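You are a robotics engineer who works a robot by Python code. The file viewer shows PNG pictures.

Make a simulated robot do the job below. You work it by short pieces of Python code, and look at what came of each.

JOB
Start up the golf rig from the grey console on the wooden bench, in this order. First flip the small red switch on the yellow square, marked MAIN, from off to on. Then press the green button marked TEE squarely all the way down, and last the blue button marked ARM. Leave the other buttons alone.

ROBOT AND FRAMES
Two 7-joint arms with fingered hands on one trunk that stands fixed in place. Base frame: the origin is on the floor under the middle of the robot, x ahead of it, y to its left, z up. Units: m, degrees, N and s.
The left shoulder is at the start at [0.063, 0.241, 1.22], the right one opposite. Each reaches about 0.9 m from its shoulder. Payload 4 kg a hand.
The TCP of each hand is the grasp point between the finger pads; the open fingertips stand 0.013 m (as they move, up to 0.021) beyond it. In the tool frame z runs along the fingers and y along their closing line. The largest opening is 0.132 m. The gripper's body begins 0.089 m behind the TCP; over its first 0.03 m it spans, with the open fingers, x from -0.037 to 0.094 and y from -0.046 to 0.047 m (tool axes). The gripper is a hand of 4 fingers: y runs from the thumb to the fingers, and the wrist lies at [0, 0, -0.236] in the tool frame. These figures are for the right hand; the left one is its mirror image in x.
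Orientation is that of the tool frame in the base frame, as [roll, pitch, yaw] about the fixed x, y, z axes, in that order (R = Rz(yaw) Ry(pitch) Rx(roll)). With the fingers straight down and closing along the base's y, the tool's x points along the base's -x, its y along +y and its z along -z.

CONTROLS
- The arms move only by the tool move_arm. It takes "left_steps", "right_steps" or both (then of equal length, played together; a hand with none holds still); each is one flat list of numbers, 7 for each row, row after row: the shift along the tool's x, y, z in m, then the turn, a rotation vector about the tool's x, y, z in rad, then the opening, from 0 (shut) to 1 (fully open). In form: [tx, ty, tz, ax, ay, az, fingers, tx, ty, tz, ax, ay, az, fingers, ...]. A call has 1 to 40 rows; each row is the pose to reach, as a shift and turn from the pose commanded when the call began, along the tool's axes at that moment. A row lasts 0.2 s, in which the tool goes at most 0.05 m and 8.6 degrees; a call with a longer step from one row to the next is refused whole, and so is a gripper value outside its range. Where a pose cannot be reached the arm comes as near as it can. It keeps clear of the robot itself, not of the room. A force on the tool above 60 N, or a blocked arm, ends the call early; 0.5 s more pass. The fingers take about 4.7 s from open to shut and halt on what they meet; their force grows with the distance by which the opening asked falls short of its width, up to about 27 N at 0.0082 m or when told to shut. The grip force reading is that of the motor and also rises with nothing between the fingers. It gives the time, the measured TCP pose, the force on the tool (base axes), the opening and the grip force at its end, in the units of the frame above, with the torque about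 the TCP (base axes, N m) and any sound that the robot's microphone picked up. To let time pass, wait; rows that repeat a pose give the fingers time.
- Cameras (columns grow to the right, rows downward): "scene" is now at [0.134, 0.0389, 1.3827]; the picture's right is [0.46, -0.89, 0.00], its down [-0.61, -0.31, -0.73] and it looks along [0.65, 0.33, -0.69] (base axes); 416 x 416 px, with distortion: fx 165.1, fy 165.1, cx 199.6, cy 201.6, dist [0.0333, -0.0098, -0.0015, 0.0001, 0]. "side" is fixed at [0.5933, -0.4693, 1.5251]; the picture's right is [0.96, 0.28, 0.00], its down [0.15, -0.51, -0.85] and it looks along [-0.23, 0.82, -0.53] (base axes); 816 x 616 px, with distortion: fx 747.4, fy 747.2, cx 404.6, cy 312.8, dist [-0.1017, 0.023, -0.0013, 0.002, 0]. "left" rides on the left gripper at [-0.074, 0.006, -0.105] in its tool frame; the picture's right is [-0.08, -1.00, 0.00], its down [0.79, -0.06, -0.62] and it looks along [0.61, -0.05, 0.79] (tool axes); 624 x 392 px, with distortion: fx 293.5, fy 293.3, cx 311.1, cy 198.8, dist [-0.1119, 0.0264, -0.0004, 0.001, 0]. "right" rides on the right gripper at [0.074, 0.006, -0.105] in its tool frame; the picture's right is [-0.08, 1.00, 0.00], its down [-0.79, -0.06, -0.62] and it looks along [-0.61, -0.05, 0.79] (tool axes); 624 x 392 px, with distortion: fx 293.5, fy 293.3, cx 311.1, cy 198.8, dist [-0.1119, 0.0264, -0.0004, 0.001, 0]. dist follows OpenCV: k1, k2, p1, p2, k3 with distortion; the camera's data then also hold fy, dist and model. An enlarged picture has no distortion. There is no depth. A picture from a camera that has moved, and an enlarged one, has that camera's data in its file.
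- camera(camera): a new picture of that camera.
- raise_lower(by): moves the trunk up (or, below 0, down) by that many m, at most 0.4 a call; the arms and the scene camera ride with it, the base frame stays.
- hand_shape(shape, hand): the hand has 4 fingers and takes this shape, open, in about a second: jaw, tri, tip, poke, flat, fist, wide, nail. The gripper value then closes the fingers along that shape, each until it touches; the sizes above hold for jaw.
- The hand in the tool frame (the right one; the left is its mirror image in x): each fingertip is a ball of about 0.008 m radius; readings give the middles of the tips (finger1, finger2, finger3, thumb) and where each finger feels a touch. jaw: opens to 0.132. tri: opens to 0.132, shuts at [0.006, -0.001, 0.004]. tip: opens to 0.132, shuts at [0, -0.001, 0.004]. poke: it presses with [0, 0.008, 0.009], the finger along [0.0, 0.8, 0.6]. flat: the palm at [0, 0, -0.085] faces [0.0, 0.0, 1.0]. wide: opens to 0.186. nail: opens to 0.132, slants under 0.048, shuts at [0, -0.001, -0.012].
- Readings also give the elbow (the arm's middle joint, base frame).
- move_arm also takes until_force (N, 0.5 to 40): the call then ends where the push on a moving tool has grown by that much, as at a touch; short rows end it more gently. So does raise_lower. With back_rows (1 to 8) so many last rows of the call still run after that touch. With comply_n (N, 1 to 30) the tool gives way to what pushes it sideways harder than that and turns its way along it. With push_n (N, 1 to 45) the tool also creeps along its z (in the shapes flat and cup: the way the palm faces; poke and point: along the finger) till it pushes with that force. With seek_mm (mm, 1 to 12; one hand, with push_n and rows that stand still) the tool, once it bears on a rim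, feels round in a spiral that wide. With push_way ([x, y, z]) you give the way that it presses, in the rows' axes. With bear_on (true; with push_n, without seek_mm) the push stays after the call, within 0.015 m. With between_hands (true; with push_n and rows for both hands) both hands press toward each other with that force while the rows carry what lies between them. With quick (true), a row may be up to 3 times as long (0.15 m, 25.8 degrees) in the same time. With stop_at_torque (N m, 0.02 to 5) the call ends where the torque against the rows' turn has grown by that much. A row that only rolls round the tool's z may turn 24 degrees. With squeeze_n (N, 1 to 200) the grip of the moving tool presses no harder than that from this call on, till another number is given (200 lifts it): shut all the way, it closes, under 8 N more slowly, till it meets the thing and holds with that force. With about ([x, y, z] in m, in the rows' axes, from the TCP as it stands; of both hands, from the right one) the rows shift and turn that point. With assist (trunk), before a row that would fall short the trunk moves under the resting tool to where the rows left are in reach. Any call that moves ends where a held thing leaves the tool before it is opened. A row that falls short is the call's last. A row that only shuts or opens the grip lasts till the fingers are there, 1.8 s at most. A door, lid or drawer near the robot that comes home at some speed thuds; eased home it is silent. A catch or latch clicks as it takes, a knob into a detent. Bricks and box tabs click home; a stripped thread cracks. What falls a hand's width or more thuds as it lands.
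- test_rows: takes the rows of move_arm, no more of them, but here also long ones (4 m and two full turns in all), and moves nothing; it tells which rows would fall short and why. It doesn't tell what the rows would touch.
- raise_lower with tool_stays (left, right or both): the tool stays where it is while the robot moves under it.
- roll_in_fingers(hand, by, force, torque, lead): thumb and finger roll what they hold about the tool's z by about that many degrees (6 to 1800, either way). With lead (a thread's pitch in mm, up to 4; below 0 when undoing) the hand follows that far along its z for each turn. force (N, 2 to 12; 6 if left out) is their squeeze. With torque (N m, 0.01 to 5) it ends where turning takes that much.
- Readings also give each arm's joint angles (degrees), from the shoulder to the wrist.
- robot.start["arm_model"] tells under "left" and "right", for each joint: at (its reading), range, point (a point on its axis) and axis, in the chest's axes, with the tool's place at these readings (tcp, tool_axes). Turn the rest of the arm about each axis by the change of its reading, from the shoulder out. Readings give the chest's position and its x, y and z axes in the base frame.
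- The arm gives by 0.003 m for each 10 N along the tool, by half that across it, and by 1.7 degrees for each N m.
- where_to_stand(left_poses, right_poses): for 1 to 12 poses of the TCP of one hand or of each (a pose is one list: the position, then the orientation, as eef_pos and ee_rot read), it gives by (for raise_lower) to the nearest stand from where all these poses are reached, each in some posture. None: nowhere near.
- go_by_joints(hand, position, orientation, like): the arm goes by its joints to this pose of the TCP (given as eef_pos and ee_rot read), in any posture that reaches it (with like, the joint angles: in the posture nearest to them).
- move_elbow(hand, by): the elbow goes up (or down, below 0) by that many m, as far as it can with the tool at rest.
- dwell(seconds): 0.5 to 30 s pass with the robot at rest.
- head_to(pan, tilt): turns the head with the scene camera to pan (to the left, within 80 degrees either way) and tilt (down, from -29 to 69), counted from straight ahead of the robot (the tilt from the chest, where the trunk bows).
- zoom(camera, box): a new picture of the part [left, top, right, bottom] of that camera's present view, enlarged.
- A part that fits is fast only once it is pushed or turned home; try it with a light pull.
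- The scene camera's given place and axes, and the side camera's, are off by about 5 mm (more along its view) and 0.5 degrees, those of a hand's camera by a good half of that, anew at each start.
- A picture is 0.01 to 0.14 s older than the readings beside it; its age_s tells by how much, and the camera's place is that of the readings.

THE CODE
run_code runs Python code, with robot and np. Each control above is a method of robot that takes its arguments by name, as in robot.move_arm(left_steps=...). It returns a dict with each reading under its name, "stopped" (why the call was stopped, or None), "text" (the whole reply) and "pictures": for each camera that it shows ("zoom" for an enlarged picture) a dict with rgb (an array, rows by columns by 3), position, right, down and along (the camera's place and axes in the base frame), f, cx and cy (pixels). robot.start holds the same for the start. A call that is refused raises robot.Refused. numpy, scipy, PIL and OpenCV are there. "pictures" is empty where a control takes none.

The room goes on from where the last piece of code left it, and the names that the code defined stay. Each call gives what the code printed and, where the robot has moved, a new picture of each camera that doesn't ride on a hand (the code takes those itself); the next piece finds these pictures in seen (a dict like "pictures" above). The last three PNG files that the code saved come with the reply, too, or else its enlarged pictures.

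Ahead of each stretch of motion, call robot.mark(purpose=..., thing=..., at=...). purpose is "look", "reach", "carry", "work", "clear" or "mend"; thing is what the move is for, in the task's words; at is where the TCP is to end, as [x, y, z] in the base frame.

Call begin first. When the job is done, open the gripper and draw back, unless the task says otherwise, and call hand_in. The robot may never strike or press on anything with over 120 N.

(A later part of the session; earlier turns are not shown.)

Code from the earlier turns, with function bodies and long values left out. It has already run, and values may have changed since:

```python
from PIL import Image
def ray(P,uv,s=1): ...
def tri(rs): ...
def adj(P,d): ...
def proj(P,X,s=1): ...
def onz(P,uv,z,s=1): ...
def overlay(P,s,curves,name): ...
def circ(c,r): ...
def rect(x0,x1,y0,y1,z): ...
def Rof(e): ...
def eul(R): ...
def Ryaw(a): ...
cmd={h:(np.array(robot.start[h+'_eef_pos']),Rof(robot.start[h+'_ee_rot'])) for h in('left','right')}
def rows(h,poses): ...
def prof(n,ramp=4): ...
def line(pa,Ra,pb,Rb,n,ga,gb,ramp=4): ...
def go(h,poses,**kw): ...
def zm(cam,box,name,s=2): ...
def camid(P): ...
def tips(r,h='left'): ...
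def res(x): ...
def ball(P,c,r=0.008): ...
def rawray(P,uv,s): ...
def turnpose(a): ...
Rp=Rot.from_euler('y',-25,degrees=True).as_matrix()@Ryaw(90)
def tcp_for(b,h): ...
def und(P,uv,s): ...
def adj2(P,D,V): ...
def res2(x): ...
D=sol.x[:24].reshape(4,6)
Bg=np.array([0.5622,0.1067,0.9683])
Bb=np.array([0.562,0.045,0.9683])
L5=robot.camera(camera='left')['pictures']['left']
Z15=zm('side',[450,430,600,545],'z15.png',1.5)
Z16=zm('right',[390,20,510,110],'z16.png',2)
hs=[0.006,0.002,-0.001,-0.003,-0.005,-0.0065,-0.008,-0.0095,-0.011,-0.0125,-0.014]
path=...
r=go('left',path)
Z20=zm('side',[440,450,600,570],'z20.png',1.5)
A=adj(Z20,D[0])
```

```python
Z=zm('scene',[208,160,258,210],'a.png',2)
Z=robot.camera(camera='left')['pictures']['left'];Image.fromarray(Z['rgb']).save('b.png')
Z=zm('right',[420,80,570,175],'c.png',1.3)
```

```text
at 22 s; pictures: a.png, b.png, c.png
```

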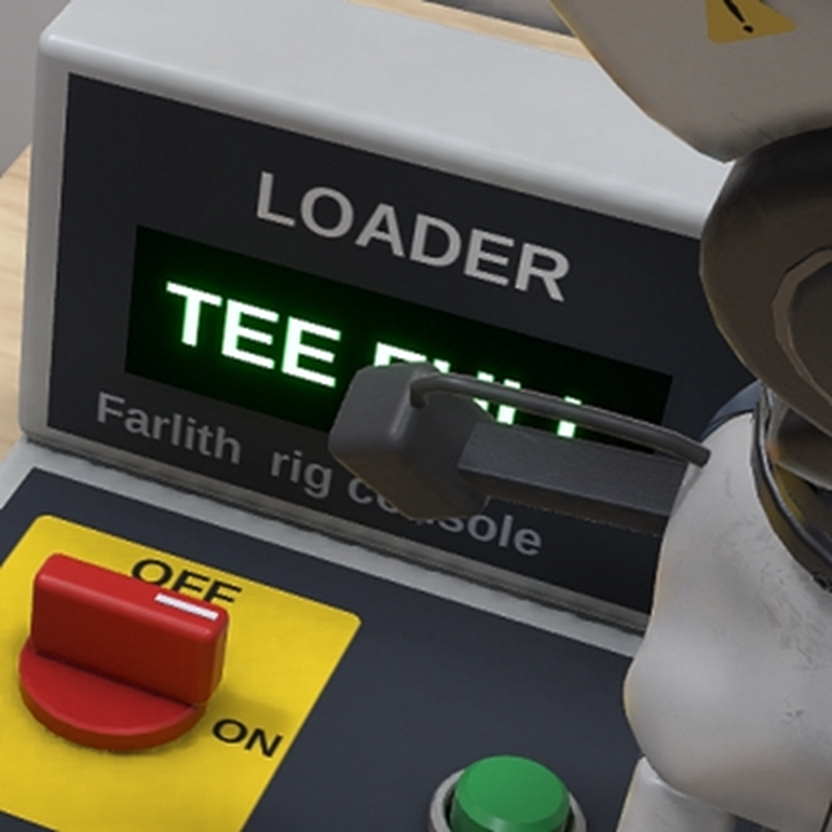

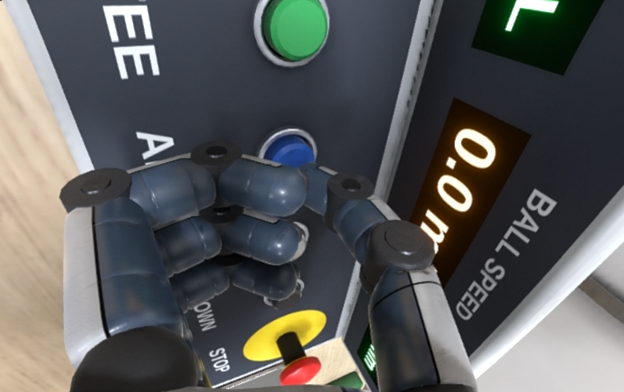

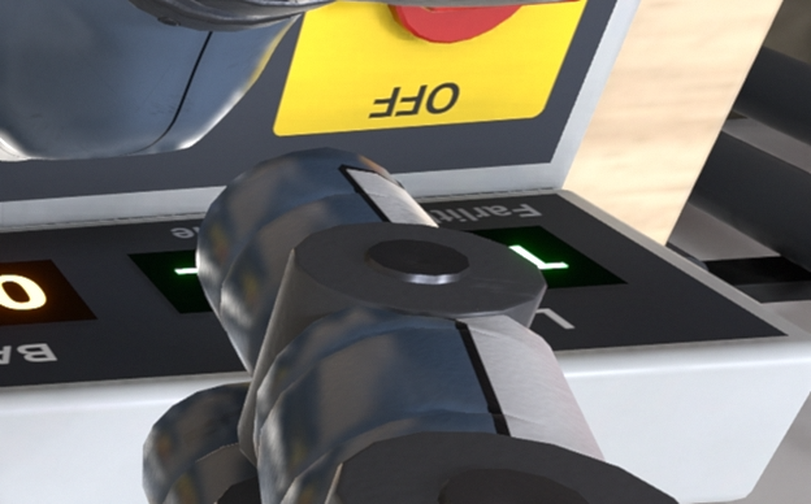

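```python
Bb2=Bb+[-0.0012,0,0]
robot.mark(purpose='work',thing='blue ARM button',at=[float(v) for v in tcp_for(Bb2,-0.002)])
hs=[0.006,0.002,-0.001,-0.003,-0.005,-0.0065,-0.008,-0.0095,-0.011,-0.0125]+[-0.005,0.005]
r=go('left',[(tcp_for(Bb2,h),Rp,0) for h in hs],until_force=13,back_rows=2);rD=r
Z=zm('scene',[180,130,380,330],'a.png',2.5)
```

```text
time_s: 25.1
left_eef_pos: [0.5592, 0.0432, 0.9954]
left_ee_rot: [-154.8, 0.1, -90.1]
left_contact_force: [0.0, 0.1, 0.0]
left_moment: [-0.02, 0.01, 0.01]
left_grip_width: 0.0
left_grip_force: 0.1
left_shape: poke
left_fingertips: [[-0.0229, 0.0103, -0.0328], [0.0001, 0.0121, -0.0333], [0.0233, 0.0105, -0.0332], [0.0007, 0.0005, 0.0034]]
left_joint angles: [133.2, 3.9, 39.4, 106.9, 93.3, 38.8, 94.1]
left_elbow: [0.3379, 0.2484, 1.4258]
left joints allow a turn about the tool's z of: [260.0, -80.0]
a touch in row 7; it went on from row 11
trunk travel left (down, up): [-0.233, 0.118]
chest position: [0.0431, 0.0007, 1.222]
chest axes: [[0.9988, 0.0, -0.0491], [0.0, 1.0, 0.0], [0.0491, 0.0, 0.9988]]
head pan, tilt: [27.2, 43.5]
heard: click
at 25 s; pictures: scene, side, a.png
```

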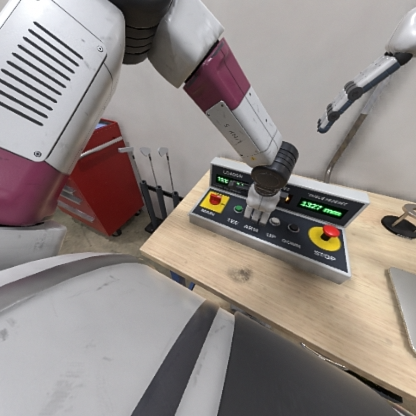

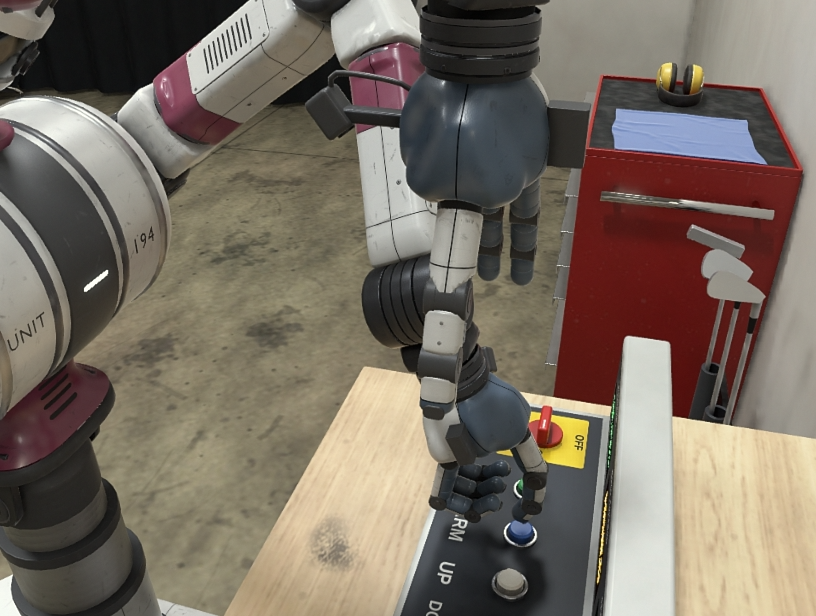

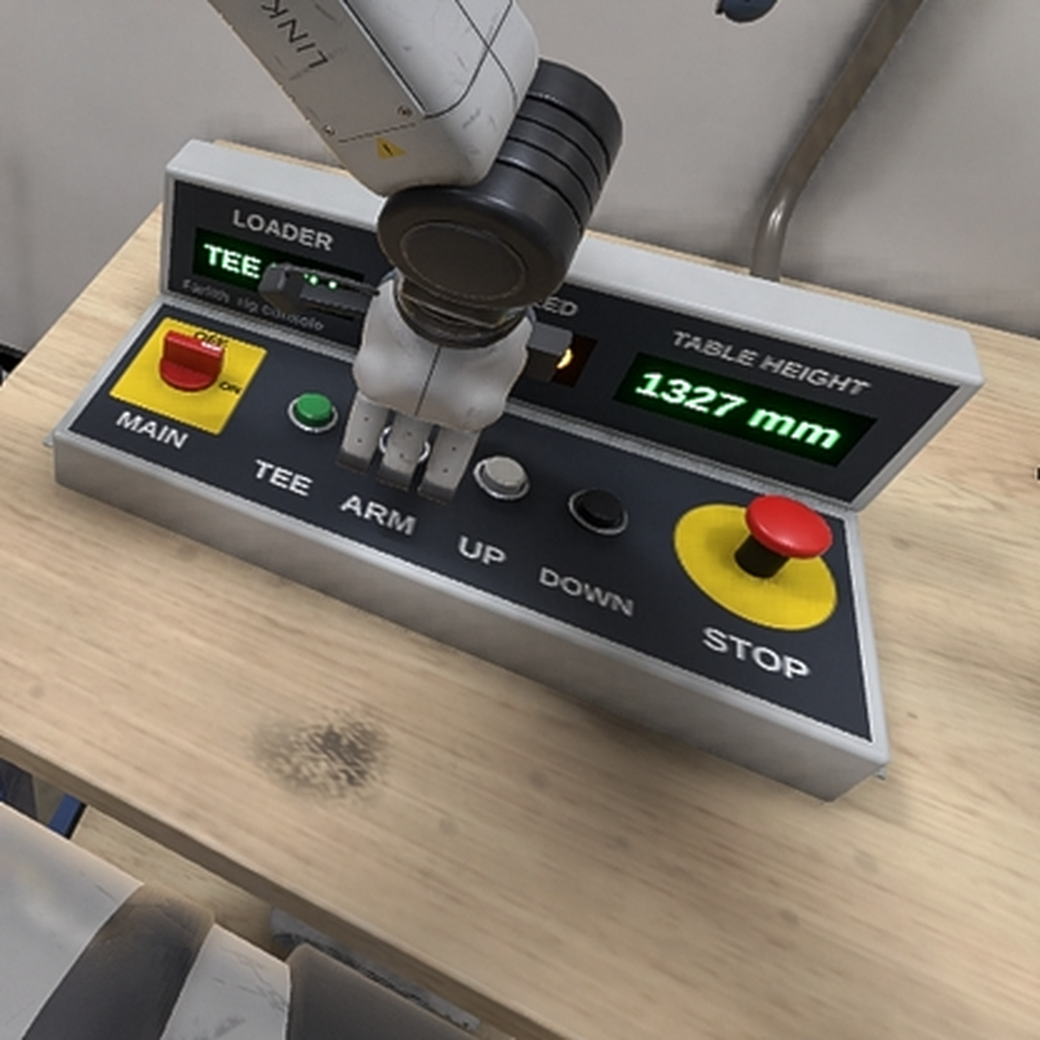

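```python
Z=robot.camera(camera='left')['pictures']['left'];Image.fromarray(Z['rgb']).save('b.png')
Z=robot.camera(camera='right')['pictures']['right'];Image.fromarray(Z['rgb']).rotate(180).save('c.png')
cmd['left']=(np.array(rD['left_eef_pos']),Rof(rD['left_ee_rot']))
p0,R0_=cmd['left'];E=np.array([0.49,0.25,1.15])
path=line(p0,R0_,E,Ryaw(90),11,0,0,ramp=3)
print(robot.test_rows(left_steps=rows('left',path))['text'])
```

```text
every row is in reach
left fingertips at the last pose, as now bent (base frame): [[0.48, 0.274, 1.184], [0.479, 0.251, 1.184], [0.48, 0.228, 1.184], [0.491, 0.251, 1.147]]
at 25 s; pictures: scene, side, b.png, c.png
```

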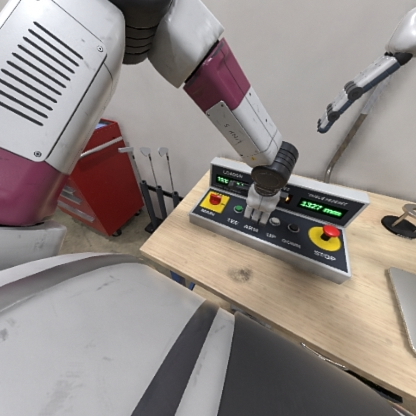

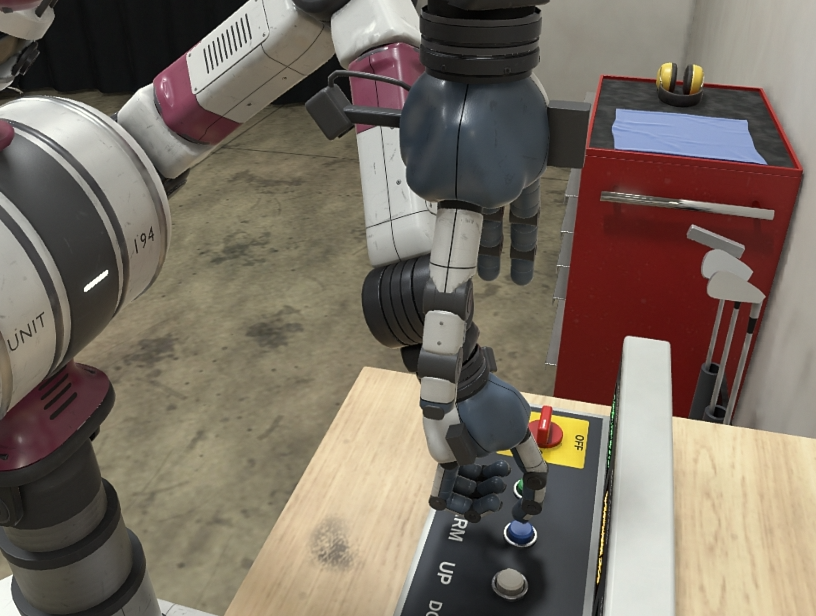

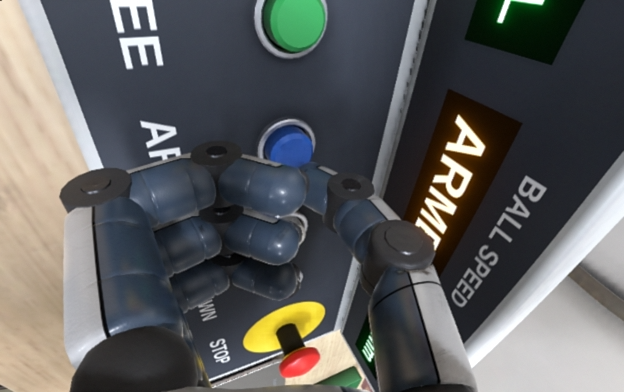

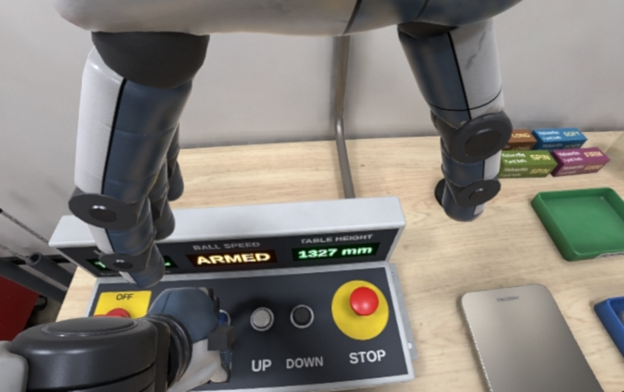

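```python
robot.mark(purpose='clear',thing='grey console',at=[float(v) for v in E])
r=go('left',path)
r=robot.hand_shape(shape='jaw',hand='left')
print(r['left_eef_pos'],r['left_grip_width'],r['left_contact_force'],r['right_contact_force'])
Z=zm('scene',[180,130,380,330],'a.png',2.5)
Z=zm('side',[400,340,700,616],'b.png',1)
```

```text
time_s: 27.9
left_eef_pos: [0.4916, 0.2514, 1.1493]
left_ee_rot: [179.7, -0.2, -90.0]
left_contact_force: [0.0, 0.3, -0.1]
left_moment: [-0.02, 0.02, -0.01]
left_grip_width: 0.0
left_grip_force: 0.1
left_shape: poke
left_fingertips: [[-0.0229, 0.0103, -0.0328], [0.0001, 0.0121, -0.0333], [0.0233, 0.0105, -0.0332], [0.0007, 0.0005, 0.0034]]
left_joint angles: [147.2, 39.5, 43.2, 102.7, 127.9, 78.1, 41.9]
left_elbow: [0.2447, 0.4439, 1.4326]
left joints allow a turn about the tool's z of: [220.0, -160.0]
trunk travel left (down, up): [-0.233, 0.118]
chest position: [0.0432, 0.0007, 1.222]
chest axes: [[0.9988, 0.0, -0.0492], [0.0, 1.0, 0.0001], [0.0492, -0.0001, 0.9988]]
head pan, tilt: [27.2, 43.5]
[0.4918, 0.2511, 1.1493] 0.1313 [0.2, -0.2, 0.6] [0.1, 0.2, 0.5]
at 29 s; pictures: scene, side, a.png, b.png
```

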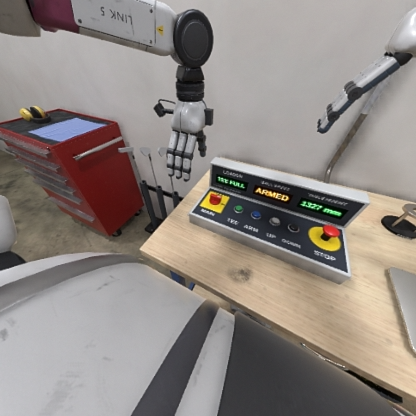

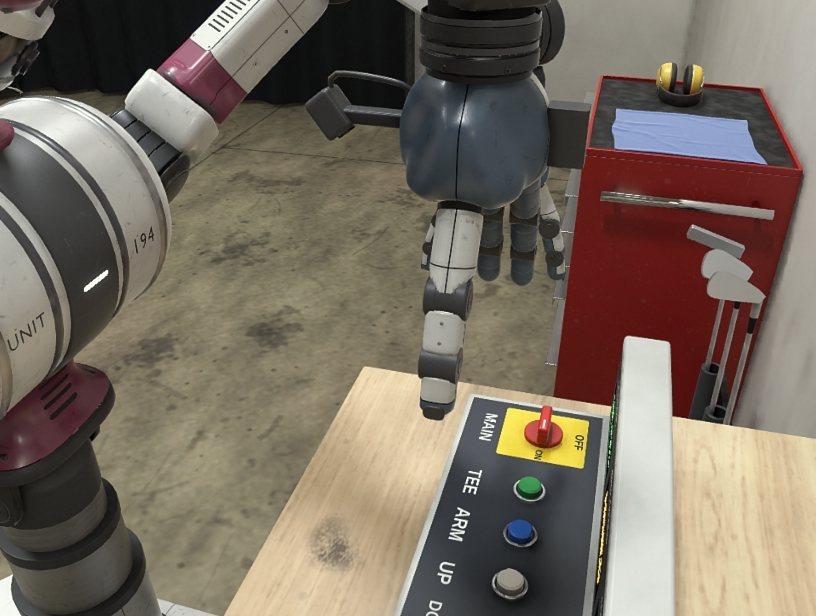

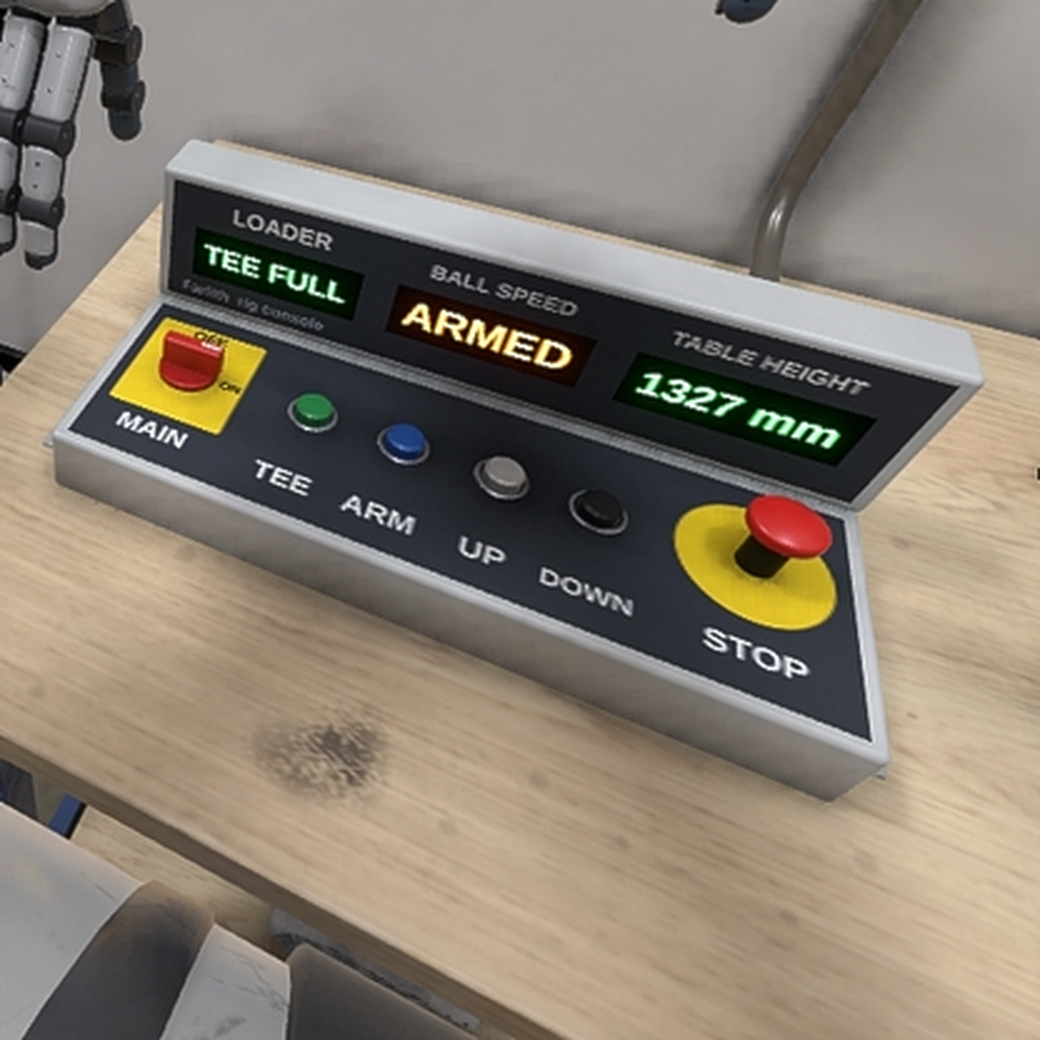

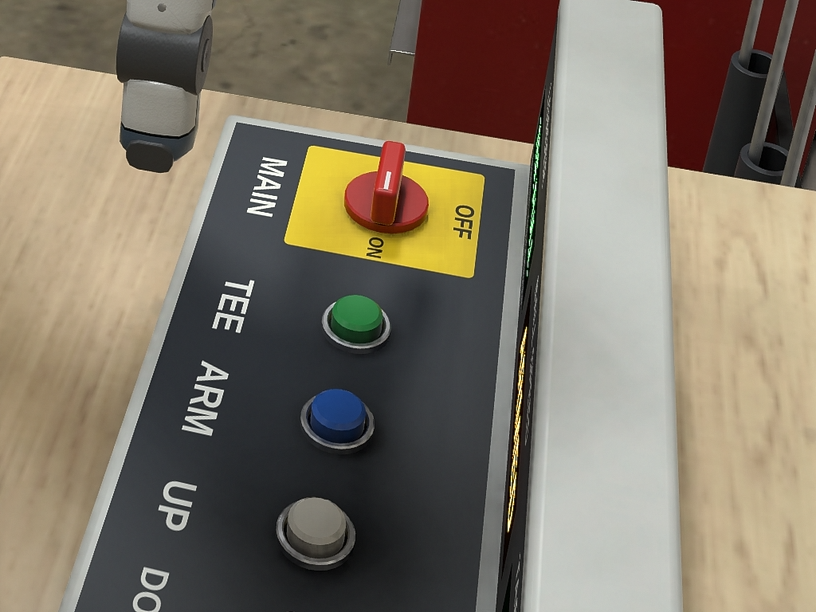

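Request:
hand_in()

```text
Handed in.
```

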